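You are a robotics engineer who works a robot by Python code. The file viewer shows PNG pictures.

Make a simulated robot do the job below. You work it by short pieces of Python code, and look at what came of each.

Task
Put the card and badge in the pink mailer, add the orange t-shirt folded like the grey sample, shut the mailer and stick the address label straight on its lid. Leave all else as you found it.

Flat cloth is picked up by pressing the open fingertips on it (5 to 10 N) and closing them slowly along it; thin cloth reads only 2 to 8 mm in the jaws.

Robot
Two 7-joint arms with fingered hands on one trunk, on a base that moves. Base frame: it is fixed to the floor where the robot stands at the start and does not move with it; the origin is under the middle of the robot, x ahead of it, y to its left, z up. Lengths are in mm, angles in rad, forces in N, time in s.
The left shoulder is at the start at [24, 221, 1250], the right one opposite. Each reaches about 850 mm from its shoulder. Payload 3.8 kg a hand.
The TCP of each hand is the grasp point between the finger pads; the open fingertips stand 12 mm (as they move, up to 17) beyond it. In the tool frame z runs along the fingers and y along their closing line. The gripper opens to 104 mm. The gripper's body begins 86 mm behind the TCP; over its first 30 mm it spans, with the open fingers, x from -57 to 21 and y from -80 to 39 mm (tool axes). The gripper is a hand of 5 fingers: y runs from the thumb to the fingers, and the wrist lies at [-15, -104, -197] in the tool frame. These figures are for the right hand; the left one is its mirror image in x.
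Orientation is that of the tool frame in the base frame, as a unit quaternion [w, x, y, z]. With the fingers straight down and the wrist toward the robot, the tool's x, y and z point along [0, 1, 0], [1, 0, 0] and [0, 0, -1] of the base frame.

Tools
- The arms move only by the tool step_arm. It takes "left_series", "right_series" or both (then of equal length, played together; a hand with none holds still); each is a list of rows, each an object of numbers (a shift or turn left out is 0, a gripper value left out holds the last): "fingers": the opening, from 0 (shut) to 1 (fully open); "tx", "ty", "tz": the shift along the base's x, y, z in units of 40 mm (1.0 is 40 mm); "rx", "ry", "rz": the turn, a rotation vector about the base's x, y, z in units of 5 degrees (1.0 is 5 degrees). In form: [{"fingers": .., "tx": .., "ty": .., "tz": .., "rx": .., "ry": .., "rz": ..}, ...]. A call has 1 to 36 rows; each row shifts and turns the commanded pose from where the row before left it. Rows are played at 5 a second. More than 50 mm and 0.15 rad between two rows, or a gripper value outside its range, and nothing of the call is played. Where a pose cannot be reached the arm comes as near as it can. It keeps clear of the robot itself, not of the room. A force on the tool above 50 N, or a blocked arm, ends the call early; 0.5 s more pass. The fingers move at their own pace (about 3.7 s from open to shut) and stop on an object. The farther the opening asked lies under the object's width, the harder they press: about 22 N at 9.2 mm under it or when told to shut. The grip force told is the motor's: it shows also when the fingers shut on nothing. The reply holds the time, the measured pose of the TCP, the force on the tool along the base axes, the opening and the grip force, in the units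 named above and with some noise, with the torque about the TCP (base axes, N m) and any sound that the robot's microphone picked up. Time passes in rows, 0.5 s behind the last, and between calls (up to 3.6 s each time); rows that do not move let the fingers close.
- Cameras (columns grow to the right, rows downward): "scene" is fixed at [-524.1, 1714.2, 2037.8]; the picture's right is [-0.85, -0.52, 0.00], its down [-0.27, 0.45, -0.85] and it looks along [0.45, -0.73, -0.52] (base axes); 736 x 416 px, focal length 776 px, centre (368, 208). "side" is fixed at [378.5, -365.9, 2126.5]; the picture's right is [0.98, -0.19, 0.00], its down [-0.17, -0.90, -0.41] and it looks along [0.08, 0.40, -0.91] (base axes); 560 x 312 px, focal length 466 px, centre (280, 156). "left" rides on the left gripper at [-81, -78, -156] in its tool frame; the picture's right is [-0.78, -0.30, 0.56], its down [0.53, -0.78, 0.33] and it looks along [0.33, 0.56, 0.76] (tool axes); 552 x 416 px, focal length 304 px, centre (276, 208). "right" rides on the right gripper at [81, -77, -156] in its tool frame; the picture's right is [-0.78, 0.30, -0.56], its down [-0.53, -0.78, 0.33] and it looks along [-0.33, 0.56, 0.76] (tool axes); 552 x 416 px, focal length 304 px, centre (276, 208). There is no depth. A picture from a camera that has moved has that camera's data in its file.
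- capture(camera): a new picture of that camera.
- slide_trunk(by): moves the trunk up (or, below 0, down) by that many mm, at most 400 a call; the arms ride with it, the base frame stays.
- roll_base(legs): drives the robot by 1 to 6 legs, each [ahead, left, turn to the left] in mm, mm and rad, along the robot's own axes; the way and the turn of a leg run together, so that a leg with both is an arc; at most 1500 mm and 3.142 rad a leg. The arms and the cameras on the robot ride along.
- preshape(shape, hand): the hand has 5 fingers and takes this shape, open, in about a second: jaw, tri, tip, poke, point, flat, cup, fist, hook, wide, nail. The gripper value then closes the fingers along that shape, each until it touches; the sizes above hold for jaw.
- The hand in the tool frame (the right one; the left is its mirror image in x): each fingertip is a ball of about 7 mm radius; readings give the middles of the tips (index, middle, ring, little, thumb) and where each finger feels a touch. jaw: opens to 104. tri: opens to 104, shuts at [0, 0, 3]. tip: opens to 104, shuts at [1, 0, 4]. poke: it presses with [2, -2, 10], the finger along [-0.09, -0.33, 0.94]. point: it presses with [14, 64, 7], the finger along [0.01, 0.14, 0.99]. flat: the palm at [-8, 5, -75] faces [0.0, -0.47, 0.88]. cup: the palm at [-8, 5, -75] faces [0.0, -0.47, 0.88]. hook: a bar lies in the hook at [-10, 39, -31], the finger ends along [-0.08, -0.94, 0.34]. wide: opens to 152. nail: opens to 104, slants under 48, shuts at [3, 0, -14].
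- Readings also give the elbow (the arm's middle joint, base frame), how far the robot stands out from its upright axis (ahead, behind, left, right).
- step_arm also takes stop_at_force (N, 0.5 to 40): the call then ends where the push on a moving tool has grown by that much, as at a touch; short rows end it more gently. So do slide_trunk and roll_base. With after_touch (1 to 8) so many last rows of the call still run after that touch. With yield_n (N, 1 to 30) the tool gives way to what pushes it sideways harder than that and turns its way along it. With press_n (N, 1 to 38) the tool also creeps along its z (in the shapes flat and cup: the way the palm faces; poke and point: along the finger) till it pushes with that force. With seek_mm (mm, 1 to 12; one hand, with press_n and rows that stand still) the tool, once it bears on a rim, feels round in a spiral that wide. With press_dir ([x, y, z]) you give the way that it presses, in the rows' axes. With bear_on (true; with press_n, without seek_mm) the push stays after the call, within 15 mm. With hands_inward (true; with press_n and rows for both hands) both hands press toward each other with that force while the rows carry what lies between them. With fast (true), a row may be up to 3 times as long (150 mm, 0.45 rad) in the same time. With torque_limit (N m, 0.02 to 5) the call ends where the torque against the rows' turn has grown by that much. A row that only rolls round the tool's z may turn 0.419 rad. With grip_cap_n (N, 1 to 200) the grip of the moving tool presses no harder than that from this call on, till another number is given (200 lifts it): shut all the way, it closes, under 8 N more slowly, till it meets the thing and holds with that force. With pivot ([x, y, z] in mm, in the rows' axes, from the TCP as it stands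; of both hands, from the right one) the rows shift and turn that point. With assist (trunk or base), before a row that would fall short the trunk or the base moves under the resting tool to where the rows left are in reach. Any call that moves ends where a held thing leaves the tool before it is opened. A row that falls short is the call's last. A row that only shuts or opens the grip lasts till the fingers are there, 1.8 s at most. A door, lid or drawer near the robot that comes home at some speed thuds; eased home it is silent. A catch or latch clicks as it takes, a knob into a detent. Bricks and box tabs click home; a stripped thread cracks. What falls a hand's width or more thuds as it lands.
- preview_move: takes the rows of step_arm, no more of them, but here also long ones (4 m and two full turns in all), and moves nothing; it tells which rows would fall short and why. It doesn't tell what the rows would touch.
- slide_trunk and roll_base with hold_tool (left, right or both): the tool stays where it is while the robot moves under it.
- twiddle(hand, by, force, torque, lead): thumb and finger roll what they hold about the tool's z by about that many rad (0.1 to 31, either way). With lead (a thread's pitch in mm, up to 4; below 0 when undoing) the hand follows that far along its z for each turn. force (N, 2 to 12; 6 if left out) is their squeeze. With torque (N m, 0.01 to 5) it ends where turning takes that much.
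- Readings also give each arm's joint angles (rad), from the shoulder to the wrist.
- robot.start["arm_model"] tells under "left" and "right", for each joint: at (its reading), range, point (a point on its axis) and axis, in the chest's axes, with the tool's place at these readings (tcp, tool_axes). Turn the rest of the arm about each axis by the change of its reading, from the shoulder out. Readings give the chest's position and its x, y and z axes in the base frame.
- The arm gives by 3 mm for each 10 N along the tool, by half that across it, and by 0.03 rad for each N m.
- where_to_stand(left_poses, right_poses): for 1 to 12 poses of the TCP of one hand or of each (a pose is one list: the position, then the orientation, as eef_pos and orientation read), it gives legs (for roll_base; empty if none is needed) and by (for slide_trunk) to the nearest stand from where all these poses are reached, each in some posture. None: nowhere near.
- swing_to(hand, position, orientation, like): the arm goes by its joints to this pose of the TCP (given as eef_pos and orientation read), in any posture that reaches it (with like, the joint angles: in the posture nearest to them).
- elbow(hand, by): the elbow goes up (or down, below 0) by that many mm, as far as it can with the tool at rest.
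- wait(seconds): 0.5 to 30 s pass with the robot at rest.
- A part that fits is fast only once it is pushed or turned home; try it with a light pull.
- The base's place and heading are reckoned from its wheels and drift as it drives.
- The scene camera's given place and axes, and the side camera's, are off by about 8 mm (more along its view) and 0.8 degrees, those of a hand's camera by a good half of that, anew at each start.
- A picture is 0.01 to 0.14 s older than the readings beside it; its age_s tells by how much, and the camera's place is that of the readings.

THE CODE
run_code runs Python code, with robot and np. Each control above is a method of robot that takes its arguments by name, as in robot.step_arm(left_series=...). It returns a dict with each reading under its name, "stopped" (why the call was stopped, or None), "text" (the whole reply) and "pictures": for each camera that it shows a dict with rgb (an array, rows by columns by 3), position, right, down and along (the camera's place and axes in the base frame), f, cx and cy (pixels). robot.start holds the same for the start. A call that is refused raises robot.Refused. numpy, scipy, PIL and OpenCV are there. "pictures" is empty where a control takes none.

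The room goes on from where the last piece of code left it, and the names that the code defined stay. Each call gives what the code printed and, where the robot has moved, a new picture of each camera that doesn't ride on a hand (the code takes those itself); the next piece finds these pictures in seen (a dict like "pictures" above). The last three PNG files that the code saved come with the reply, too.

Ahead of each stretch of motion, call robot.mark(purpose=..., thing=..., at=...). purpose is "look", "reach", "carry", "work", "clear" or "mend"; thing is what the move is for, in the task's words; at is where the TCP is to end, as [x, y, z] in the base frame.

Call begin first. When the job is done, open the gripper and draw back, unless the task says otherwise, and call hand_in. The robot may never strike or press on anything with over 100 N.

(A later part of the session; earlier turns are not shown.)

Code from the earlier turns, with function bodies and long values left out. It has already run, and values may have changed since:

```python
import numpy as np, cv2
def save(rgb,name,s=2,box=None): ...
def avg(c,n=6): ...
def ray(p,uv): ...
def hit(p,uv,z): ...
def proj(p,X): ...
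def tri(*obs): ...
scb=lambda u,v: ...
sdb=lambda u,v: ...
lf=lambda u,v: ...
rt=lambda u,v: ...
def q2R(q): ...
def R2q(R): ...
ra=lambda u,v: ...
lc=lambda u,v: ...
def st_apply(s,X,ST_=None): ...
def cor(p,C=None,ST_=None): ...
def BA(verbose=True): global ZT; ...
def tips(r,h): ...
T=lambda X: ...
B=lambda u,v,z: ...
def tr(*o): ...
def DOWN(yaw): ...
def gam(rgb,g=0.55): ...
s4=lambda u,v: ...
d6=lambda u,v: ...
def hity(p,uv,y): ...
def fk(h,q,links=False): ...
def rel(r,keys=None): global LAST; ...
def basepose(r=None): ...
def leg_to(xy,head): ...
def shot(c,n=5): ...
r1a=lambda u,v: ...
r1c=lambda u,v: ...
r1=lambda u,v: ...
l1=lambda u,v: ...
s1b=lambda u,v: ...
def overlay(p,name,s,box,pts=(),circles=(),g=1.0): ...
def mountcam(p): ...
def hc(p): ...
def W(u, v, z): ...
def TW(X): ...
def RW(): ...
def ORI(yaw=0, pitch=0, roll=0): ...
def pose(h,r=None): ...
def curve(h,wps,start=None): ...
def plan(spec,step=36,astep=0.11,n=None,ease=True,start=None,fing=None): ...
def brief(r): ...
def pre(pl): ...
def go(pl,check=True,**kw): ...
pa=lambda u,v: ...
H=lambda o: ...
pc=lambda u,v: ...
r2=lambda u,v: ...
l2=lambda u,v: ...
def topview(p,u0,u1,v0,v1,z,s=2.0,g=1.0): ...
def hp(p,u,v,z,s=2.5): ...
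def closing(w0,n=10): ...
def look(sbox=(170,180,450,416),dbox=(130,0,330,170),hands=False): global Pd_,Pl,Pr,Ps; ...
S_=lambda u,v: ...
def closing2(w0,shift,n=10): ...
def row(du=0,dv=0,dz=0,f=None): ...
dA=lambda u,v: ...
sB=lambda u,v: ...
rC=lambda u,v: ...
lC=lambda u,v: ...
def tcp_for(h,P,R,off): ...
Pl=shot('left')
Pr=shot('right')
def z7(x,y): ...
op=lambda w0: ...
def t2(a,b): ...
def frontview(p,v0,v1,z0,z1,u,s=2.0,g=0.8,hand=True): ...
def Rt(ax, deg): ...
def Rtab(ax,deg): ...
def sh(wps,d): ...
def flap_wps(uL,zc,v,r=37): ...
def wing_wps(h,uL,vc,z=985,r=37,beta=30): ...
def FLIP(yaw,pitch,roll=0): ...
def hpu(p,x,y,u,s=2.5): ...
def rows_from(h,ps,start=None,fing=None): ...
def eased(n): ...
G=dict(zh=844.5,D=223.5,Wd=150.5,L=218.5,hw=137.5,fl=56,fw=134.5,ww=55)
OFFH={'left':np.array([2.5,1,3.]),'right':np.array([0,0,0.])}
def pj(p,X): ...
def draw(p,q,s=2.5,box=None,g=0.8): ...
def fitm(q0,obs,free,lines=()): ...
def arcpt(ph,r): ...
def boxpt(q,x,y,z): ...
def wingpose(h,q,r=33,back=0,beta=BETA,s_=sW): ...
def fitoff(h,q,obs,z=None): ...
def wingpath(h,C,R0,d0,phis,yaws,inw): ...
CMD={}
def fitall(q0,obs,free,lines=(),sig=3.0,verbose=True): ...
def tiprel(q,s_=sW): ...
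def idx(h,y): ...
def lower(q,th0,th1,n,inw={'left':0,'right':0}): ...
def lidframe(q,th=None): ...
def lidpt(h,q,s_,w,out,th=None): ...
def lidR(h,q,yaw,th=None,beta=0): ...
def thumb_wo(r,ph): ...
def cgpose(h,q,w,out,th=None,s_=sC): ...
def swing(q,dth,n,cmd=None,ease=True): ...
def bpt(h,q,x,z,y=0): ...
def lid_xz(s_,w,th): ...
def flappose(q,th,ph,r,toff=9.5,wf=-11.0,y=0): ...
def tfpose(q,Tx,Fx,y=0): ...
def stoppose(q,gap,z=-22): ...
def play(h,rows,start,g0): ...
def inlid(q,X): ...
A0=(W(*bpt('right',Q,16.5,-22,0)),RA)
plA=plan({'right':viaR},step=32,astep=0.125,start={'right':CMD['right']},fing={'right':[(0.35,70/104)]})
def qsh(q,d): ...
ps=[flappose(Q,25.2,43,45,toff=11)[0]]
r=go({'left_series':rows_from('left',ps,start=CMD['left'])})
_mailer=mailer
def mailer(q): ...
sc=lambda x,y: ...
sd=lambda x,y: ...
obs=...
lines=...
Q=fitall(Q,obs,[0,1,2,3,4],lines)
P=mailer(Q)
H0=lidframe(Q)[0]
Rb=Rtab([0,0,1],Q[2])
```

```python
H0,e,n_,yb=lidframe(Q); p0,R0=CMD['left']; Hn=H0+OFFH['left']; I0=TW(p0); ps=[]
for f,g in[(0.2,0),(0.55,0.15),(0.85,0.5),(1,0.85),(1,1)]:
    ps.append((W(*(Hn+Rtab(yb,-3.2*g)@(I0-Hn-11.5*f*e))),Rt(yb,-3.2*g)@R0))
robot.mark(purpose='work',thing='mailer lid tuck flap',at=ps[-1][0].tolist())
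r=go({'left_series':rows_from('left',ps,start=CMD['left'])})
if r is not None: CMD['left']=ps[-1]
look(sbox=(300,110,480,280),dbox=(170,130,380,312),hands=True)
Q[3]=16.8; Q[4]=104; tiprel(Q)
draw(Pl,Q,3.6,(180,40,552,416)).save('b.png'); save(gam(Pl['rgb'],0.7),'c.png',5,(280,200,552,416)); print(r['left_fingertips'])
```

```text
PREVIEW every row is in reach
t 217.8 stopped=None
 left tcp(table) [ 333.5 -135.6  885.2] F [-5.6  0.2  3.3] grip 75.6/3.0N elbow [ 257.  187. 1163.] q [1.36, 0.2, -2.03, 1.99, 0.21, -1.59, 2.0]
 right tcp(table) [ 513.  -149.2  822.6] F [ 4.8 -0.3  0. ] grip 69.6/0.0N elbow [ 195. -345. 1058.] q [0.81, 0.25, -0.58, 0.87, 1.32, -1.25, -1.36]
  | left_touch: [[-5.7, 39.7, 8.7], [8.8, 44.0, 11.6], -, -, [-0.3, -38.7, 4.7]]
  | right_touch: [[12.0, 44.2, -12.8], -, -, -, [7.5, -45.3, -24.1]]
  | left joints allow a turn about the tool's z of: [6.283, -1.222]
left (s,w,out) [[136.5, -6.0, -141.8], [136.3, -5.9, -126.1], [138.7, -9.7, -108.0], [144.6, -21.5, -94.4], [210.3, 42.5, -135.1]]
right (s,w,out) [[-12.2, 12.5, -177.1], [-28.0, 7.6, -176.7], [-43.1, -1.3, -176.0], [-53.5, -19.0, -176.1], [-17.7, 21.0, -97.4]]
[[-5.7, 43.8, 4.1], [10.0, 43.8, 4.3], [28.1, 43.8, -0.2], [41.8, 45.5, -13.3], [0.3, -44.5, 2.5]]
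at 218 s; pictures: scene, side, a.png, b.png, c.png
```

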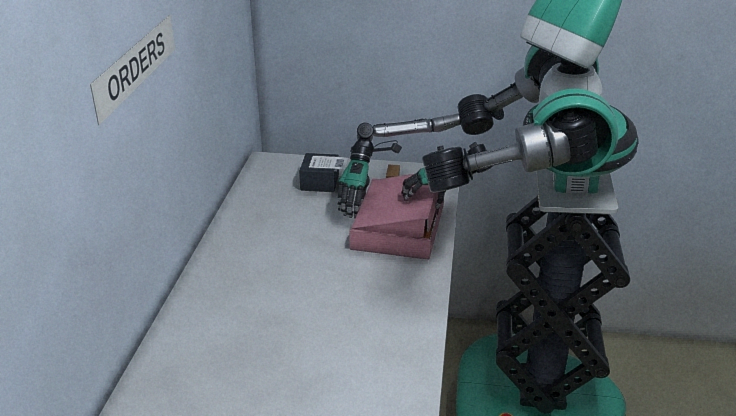

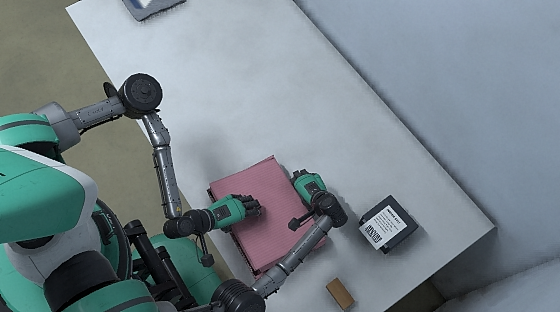

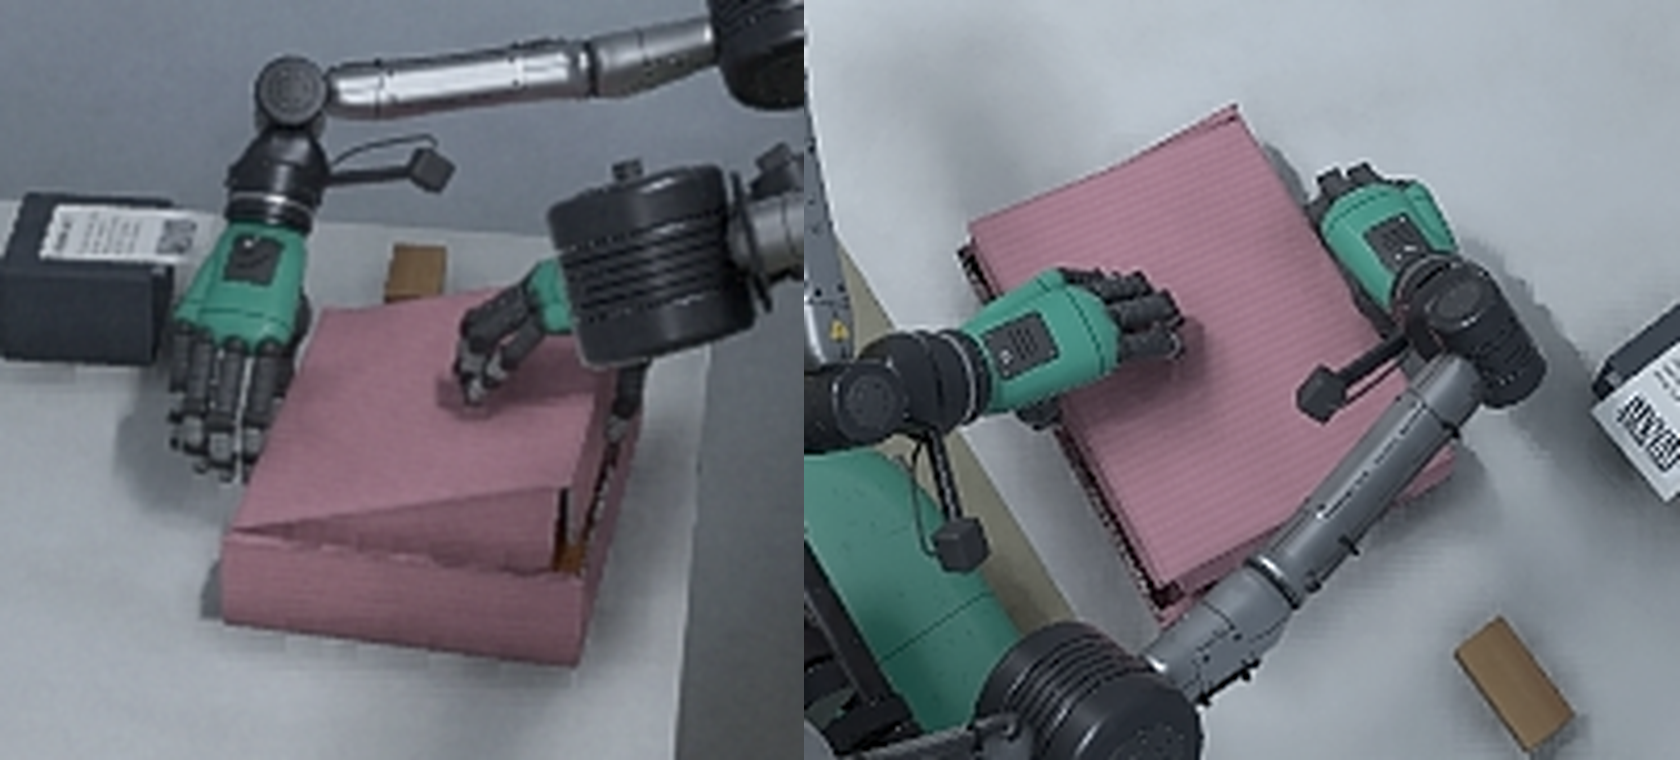

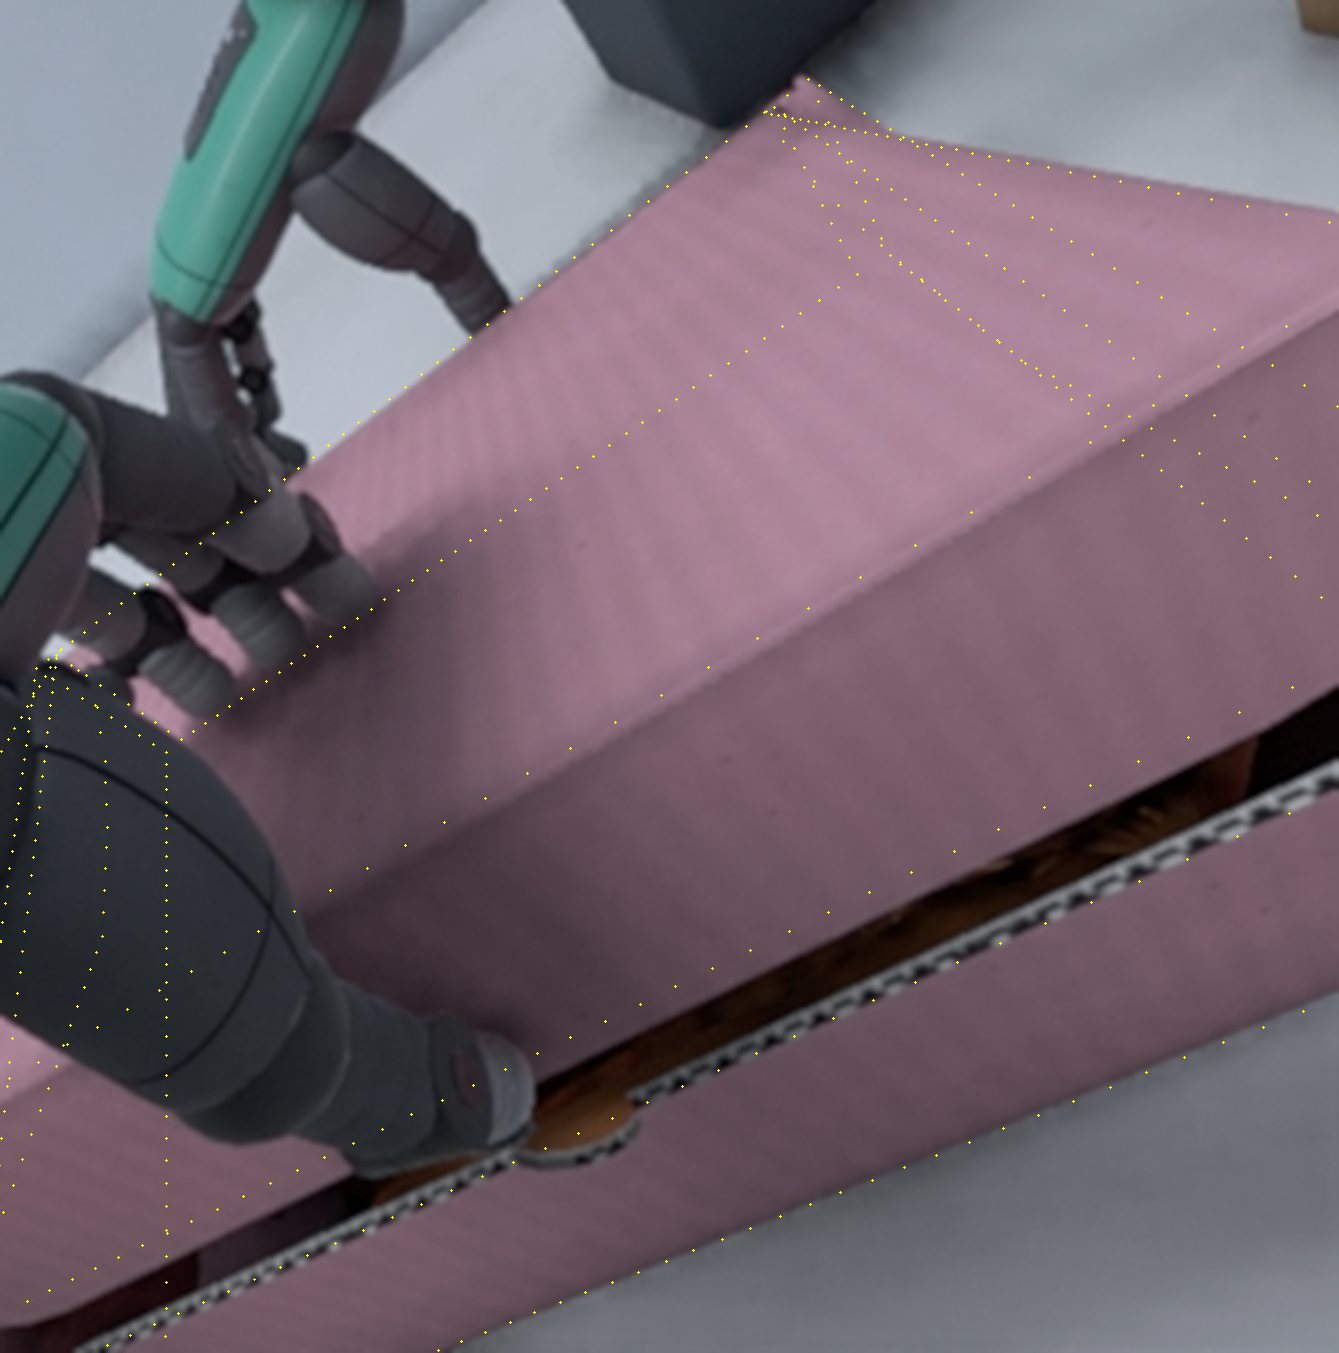

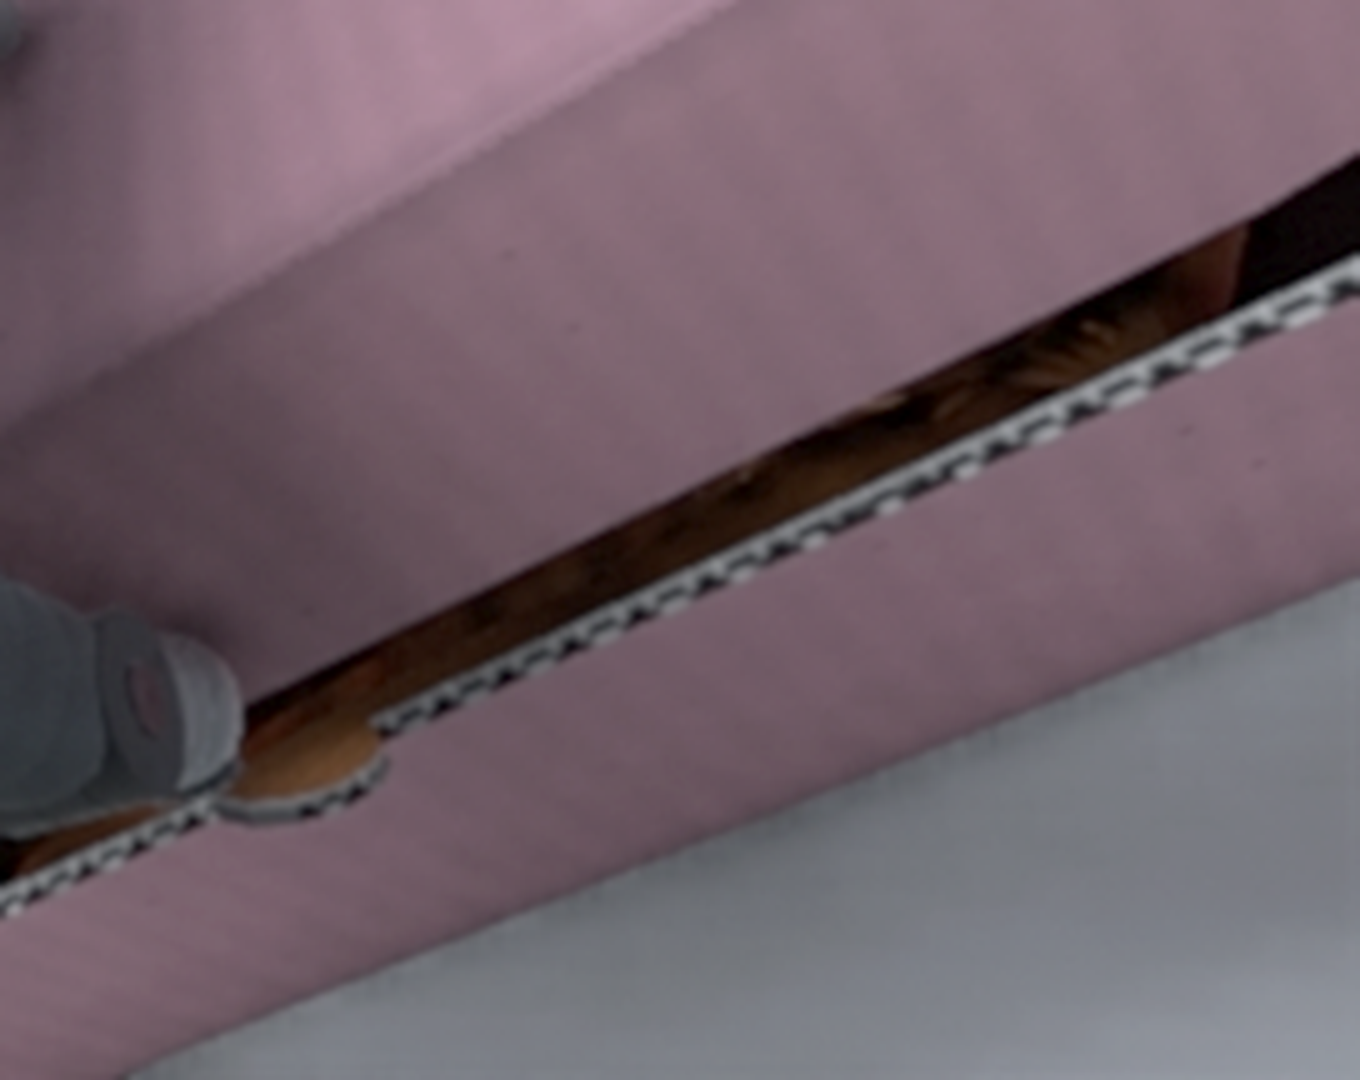

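```python
look()
```

```text
at 218 s; pictures: a.png, b.png
```

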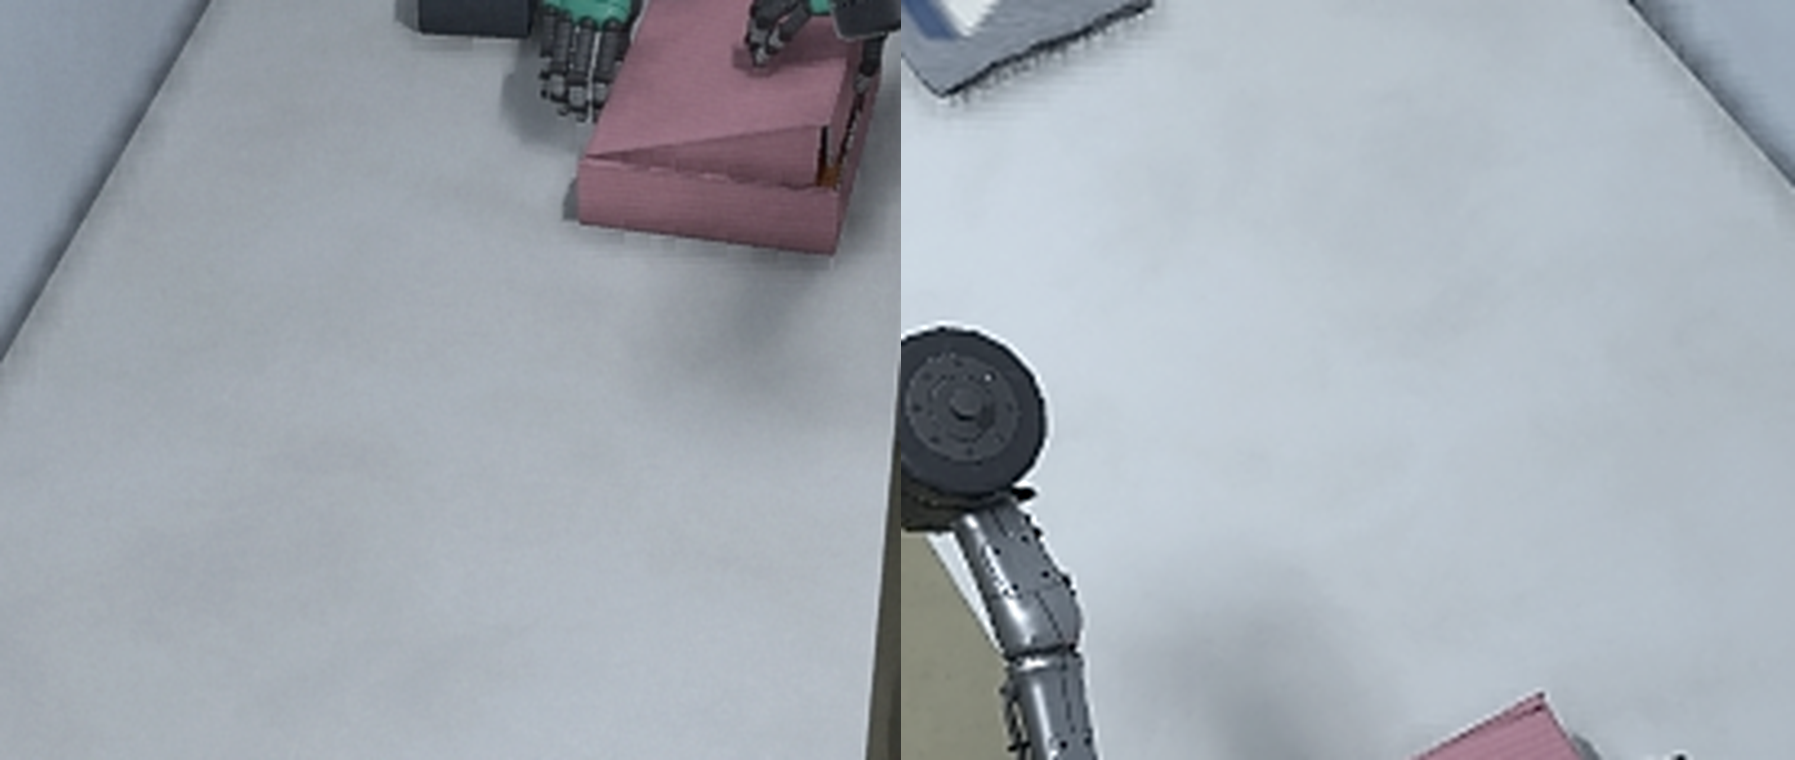

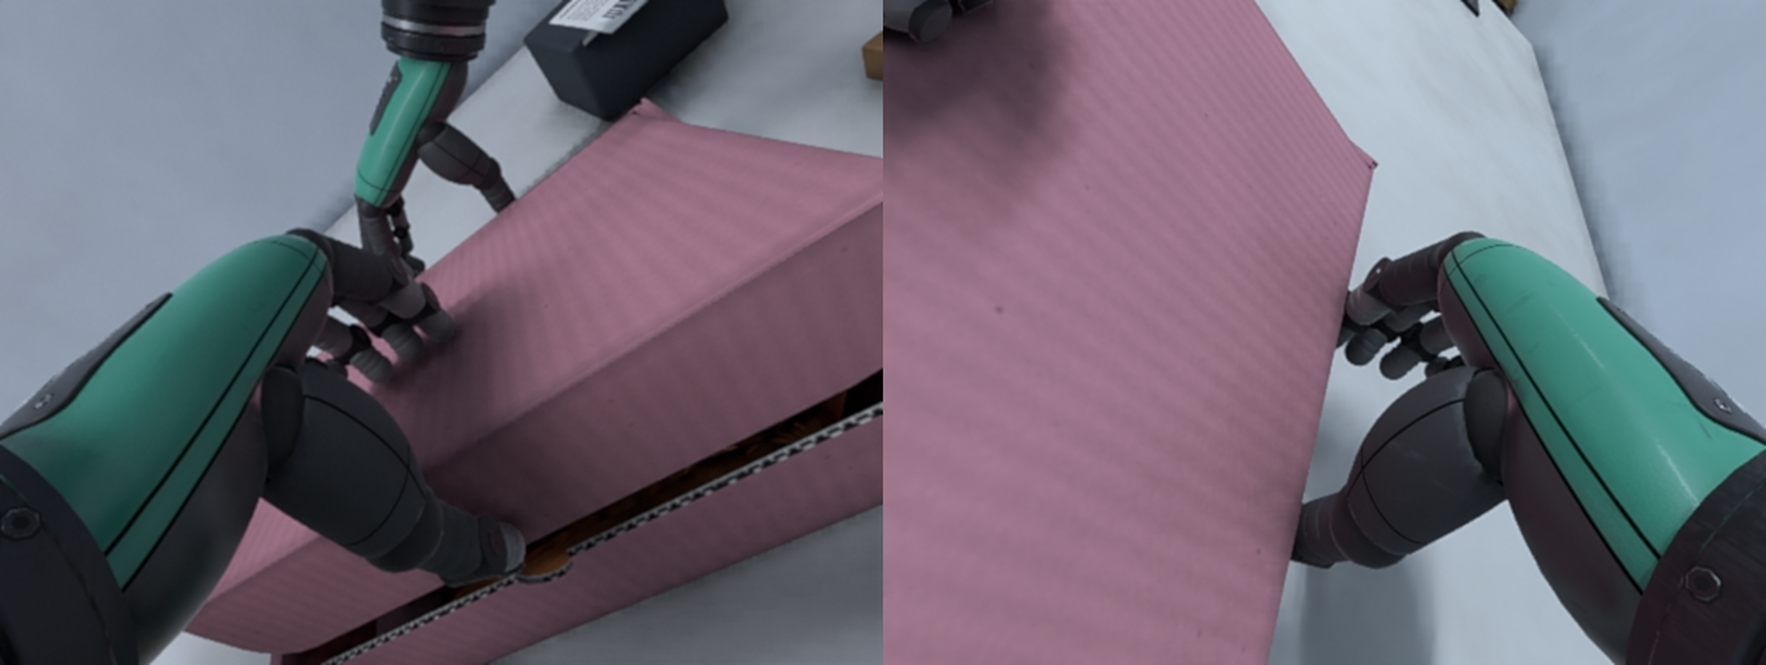

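```python
ser,end=swing(Q,-3.4,4,{'left':CMD['left']})
robot.mark(purpose='work',thing='pink mailer lid and tuck flap',at=[float(x) for x in end['left'][0]])
r=go(ser,stop_at_force=8)
if r and not r['stopped']: CMD['left']=end['left']; Q[3]-=3.4
tiprel(Q)
look((250,120,480,290),(230,120,420,300),hands=True)
```

```text
PREVIEW every row is in reach
t 219.6 stopped=None
 left tcp(table) [ 332.1 -135.5  874. ] F [-5.6  0.2  2.3] grip 77.3/4.9N elbow [ 249.  188. 1140.] q [1.28, 0.21, -2.03, 1.96, 0.09, -1.63, 1.99]
 right tcp(table) [ 513.1 -149.3  822.5] F [4.9 0.  0.6] grip 69.6/0.1N elbow [ 195. -345. 1059.] q [0.81, 0.25, -0.58, 0.87, 1.32, -1.25, -1.36]
  | left_touch: [[-5.6, 39.2, 8.6], [8.0, 44.9, 11.9], -, -, [1.2, -41.3, 4.9]]
  | right_touch: [[12.1, 44.2, -13.3], -, -, -, [8.1, -45.2, -24.4]]
  | left joints allow a turn about the tool's z of: [6.283, -1.222]
left (s,w,out) [[136.2, -5.1, -141.5], [135.6, -4.8, -125.9], [140.6, -6.2, -107.5], [146.3, -16.4, -94.0], [211.8, 45.3, -134.5]]
right (s,w,out) [[-11.4, 12.0, -177.1], [-27.6, 9.3, -176.6], [-43.2, 1.4, -175.9], [-54.6, -15.7, -176.0], [-16.4, 22.4, -96.6]]
at 220 s; pictures: scene, side, a.png, b.png, c.png
```

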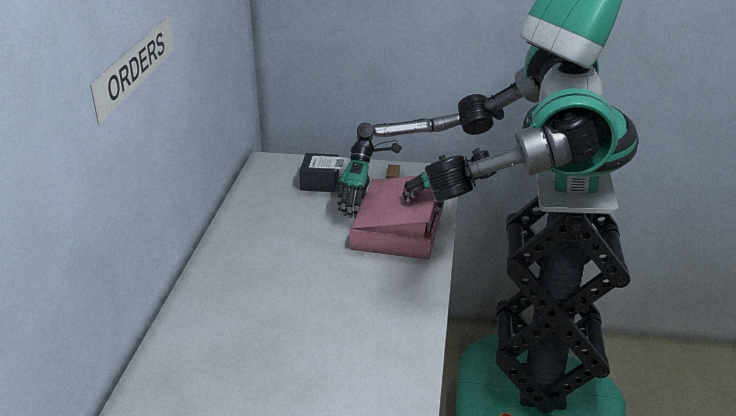

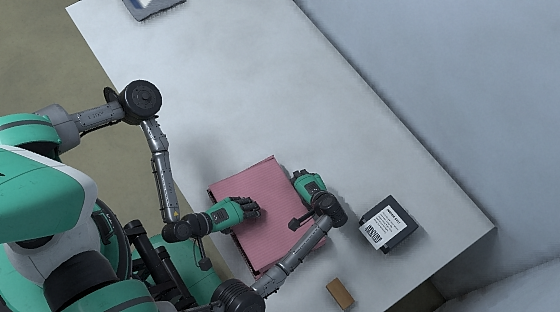

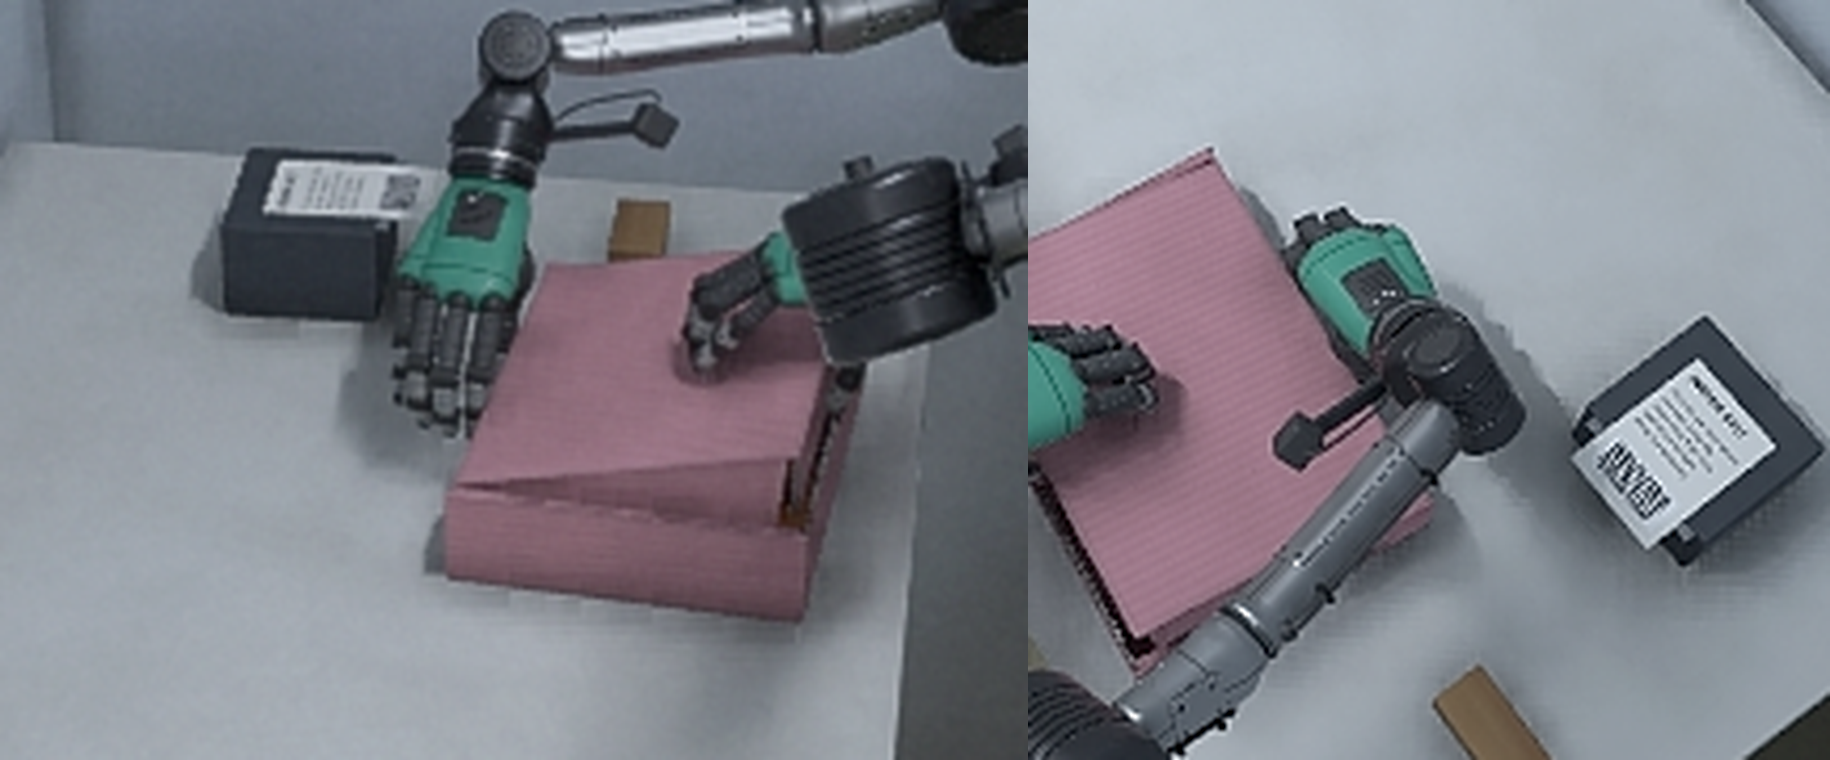

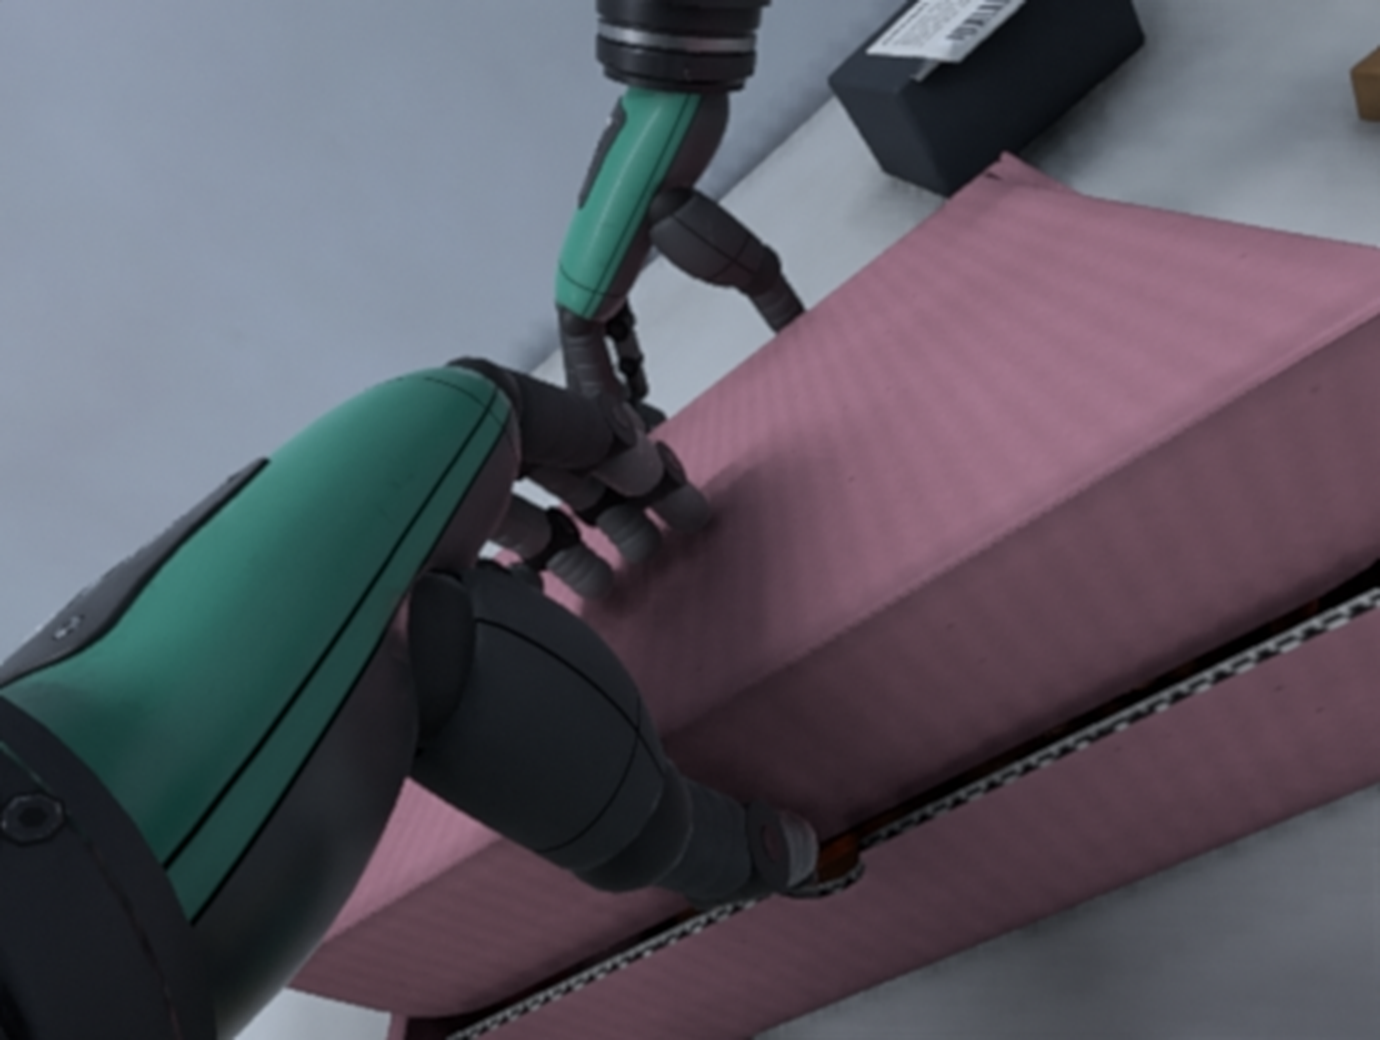

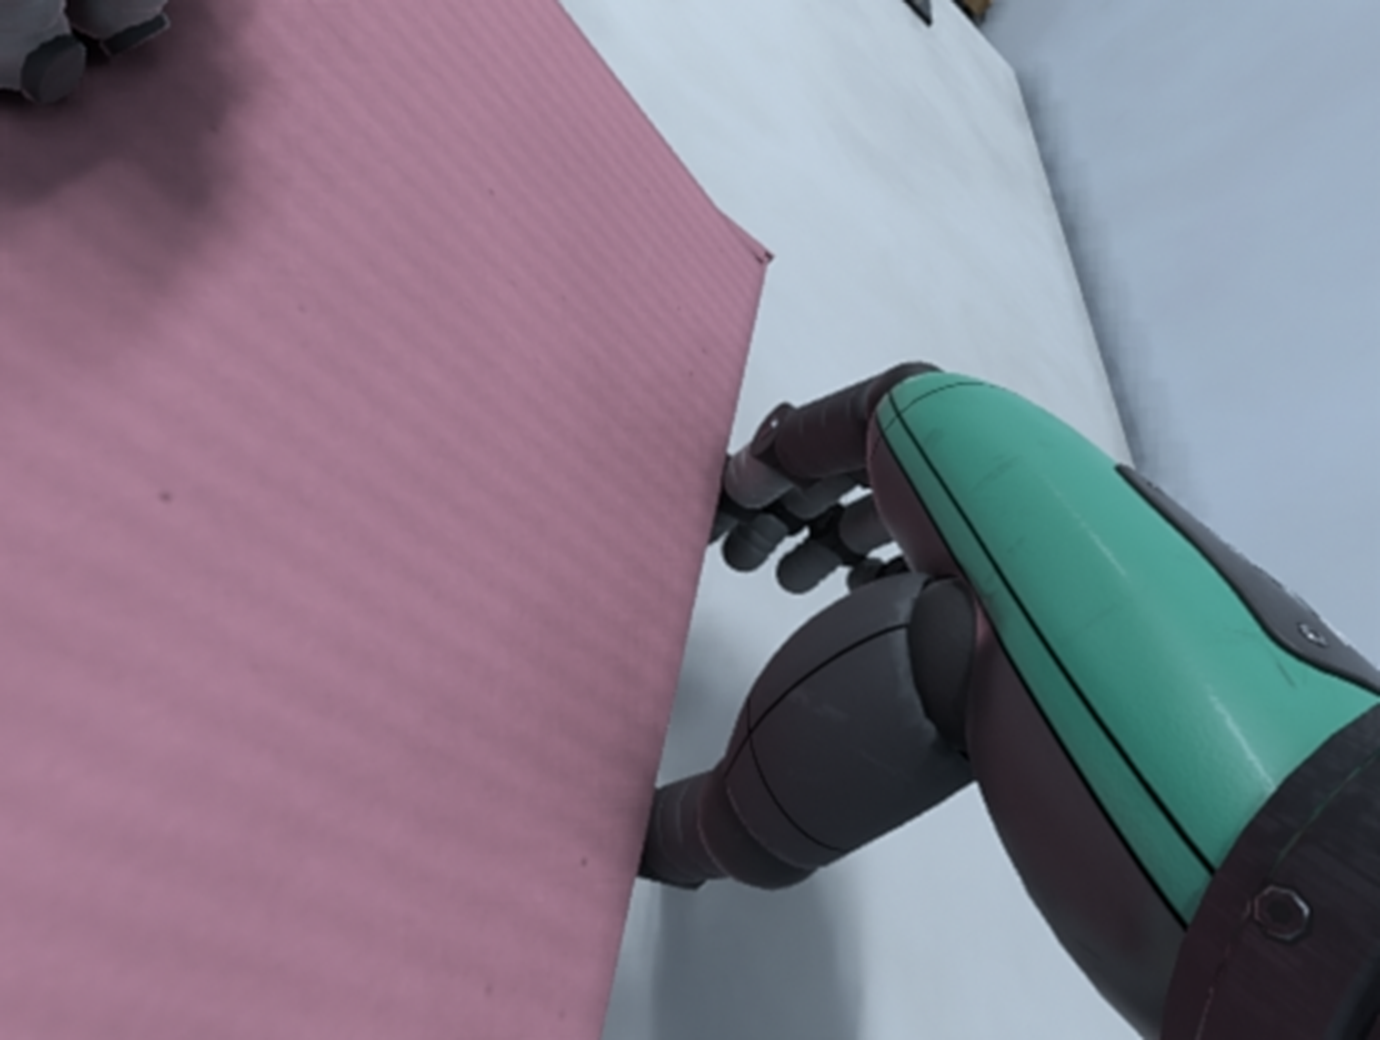

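```python
def fpose(q,F,pitch,g,y):
    R=ORI(q[2],pitch); return W(*bpt('left',q,F[0],F[1],y))-R@np.array([0,g/2+7,4.0]),R
# present commanded finger point in box axes
p0,R0=CMD['left']; Fc=(TW(p0+R0@np.array([0,75/2+7,4.0]))-OFFH['left']-boxpt(Q,0,0,G['zh']))@Rtab([0,0,1],Q[2]); print('cmd finger',Fc, 'pitch',np.degrees(np.arctan2((RW().T@R0)[2,1],np.hypot(*(RW().T@R0)[:2,1]))))
Fm=(TW(pose('left')[0]+pose('left')[1]@np.array([0,77/2+7,4.0]))-OFFH['left']-boxpt(Q,0,0,G['zh']))@Rtab([0,0,1],Q[2]); print('meas',Fm)
s0=-Fc[0]*np.cos(np.radians(Q[3]))+Fc[2]*np.sin(np.radians(Q[3])); w0=-Fc[0]*np.sin(np.radians(Q[3]))-Fc[2]*np.cos(np.radians(Q[3])); print(s0,w0)
wp=[(12.4,0,5.5,75),(11.2,0,7,75),(9.6,1,9.5,79),(7.8,2.5,12,84),(5.8,4,14,89),(3.8,5,15,91),(1.9,5.5,15,91),(0.2,5.5,14,91),(-1.0,5.5,12,91)]
ps=[]
for th,ds,zt,g in wp:
    F=lid_xz(s0+ds,w0,th); pit=np.degrees(np.arcsin((F[1]-zt)/(g+14.5))); ps.append(fpose(Q,F,pit,g,Fc[1])); print(th,F.round(1),round(pit,1),'thumb x',round(F[0]-(g+14.5)*np.cos(np.radians(pit)),1),TW(ps[-1][0]))
rows=rows_from('left',ps,start=CMD['left'],fing={2:80,3:85,4:91})
pl={'left_series':rows}; pre(pl)
```

```text
cmd finger [-127.9    1.5   37.1] pitch 20.747158709600175
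meas [-129.3    1.6   37. ]
132.9844421519136 -6.4850744610493365
12.4 [-128.5   34.9] 19.2 thumb x -213.0 [ 333.5 -135.7  873.3]
11.2 [-129.2   32.2] 16.3 thumb x -215.1 [ 332.3 -135.7  872.8]
9.6 [-131.    28.7] 11.9 thumb x -222.5 [ 328.  -135.4  872.4]
7.8 [-133.4   24.8] 7.5 thumb x -231.0 [ 322.9 -135.   871.7]
5.8 [-135.6   20.3] 3.5 thumb x -238.9 [ 318.1 -134.7  870.4]
3.8 [-137.3   15.6] 0.3 thumb x -242.7 [ 315.6 -134.5  868.6]
1.9 [-138.2   11.1] -2.1 thumb x -243.6 [ 314.9 -134.5  866.3]
0.2 [-138.5    7. ] -3.8 thumb x -243.7 [ 314.8 -134.5  863.8]
-1.0 [-138.6    4.1] -4.3 thumb x -243.8 [ 314.8 -134.5  861.3]
PREVIEW every row is in reach
at 220 s; pictures: scene, side
```

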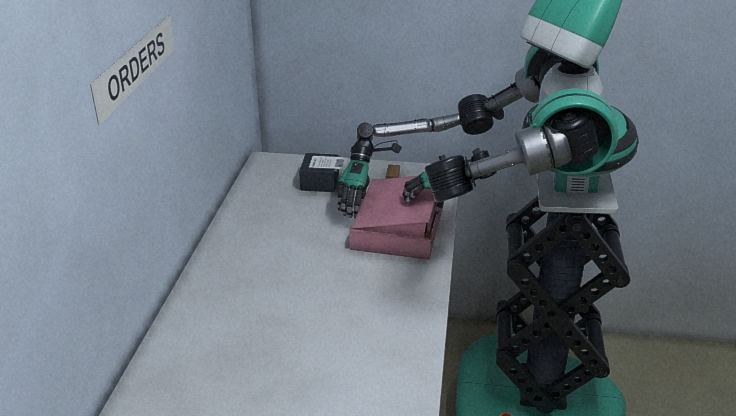

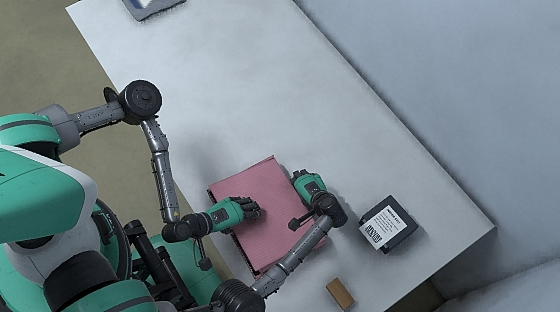

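```python
robot.mark(purpose='work',thing='pink mailer lid',at=[float(x) for x in ps[-1][0]])
r=go(pl,stop_at_force=12)
if r and not r['stopped']: CMD['left']=ps[-1]
Q[3]=0; Q[4]=92
tiprel(Q)
look((250,120,480,290),(190,120,420,300),hands=True)
```

```text
PREVIEW every row is in reach
t 221.9 stopped=None
 left tcp(table) [ 314.9 -134.2  863. ] F [ 0.2 -1.   4.7] grip 91.3/0.1N elbow [ 248.  206. 1146.] q [1.28, 0.28, -1.83, 1.92, 0.55, -1.45, 1.76]
 right tcp(table) [ 511.7 -149.1  821.7] F [0.7 0.3 0. ] grip 70.3/0.9N elbow [ 194. -345. 1058.] q [0.8, 0.25, -0.58, 0.87, 1.32, -1.25, -1.36]
  | left_touch: [-, [8.2, 56.2, 11.9], -, -, -]
  | left joints allow a turn about the tool's z of: [1.222, -1.571]
left (s,w,out) [[138.0, -5.7, -142.0], [136.4, -6.9, -125.0], [137.4, -9.4, -107.8], [139.1, -25.6, -93.5], [244.0, -14.5, -134.6]]
right (s,w,out) [[-6.1, 15.4, -178.2], [-23.3, 16.3, -176.7], [-40.3, 12.2, -176.0], [-55.4, -1.8, -176.1], [-7.8, 26.0, -95.4]]
at 222 s; pictures: scene, side, a.png, b.png, c.png
```

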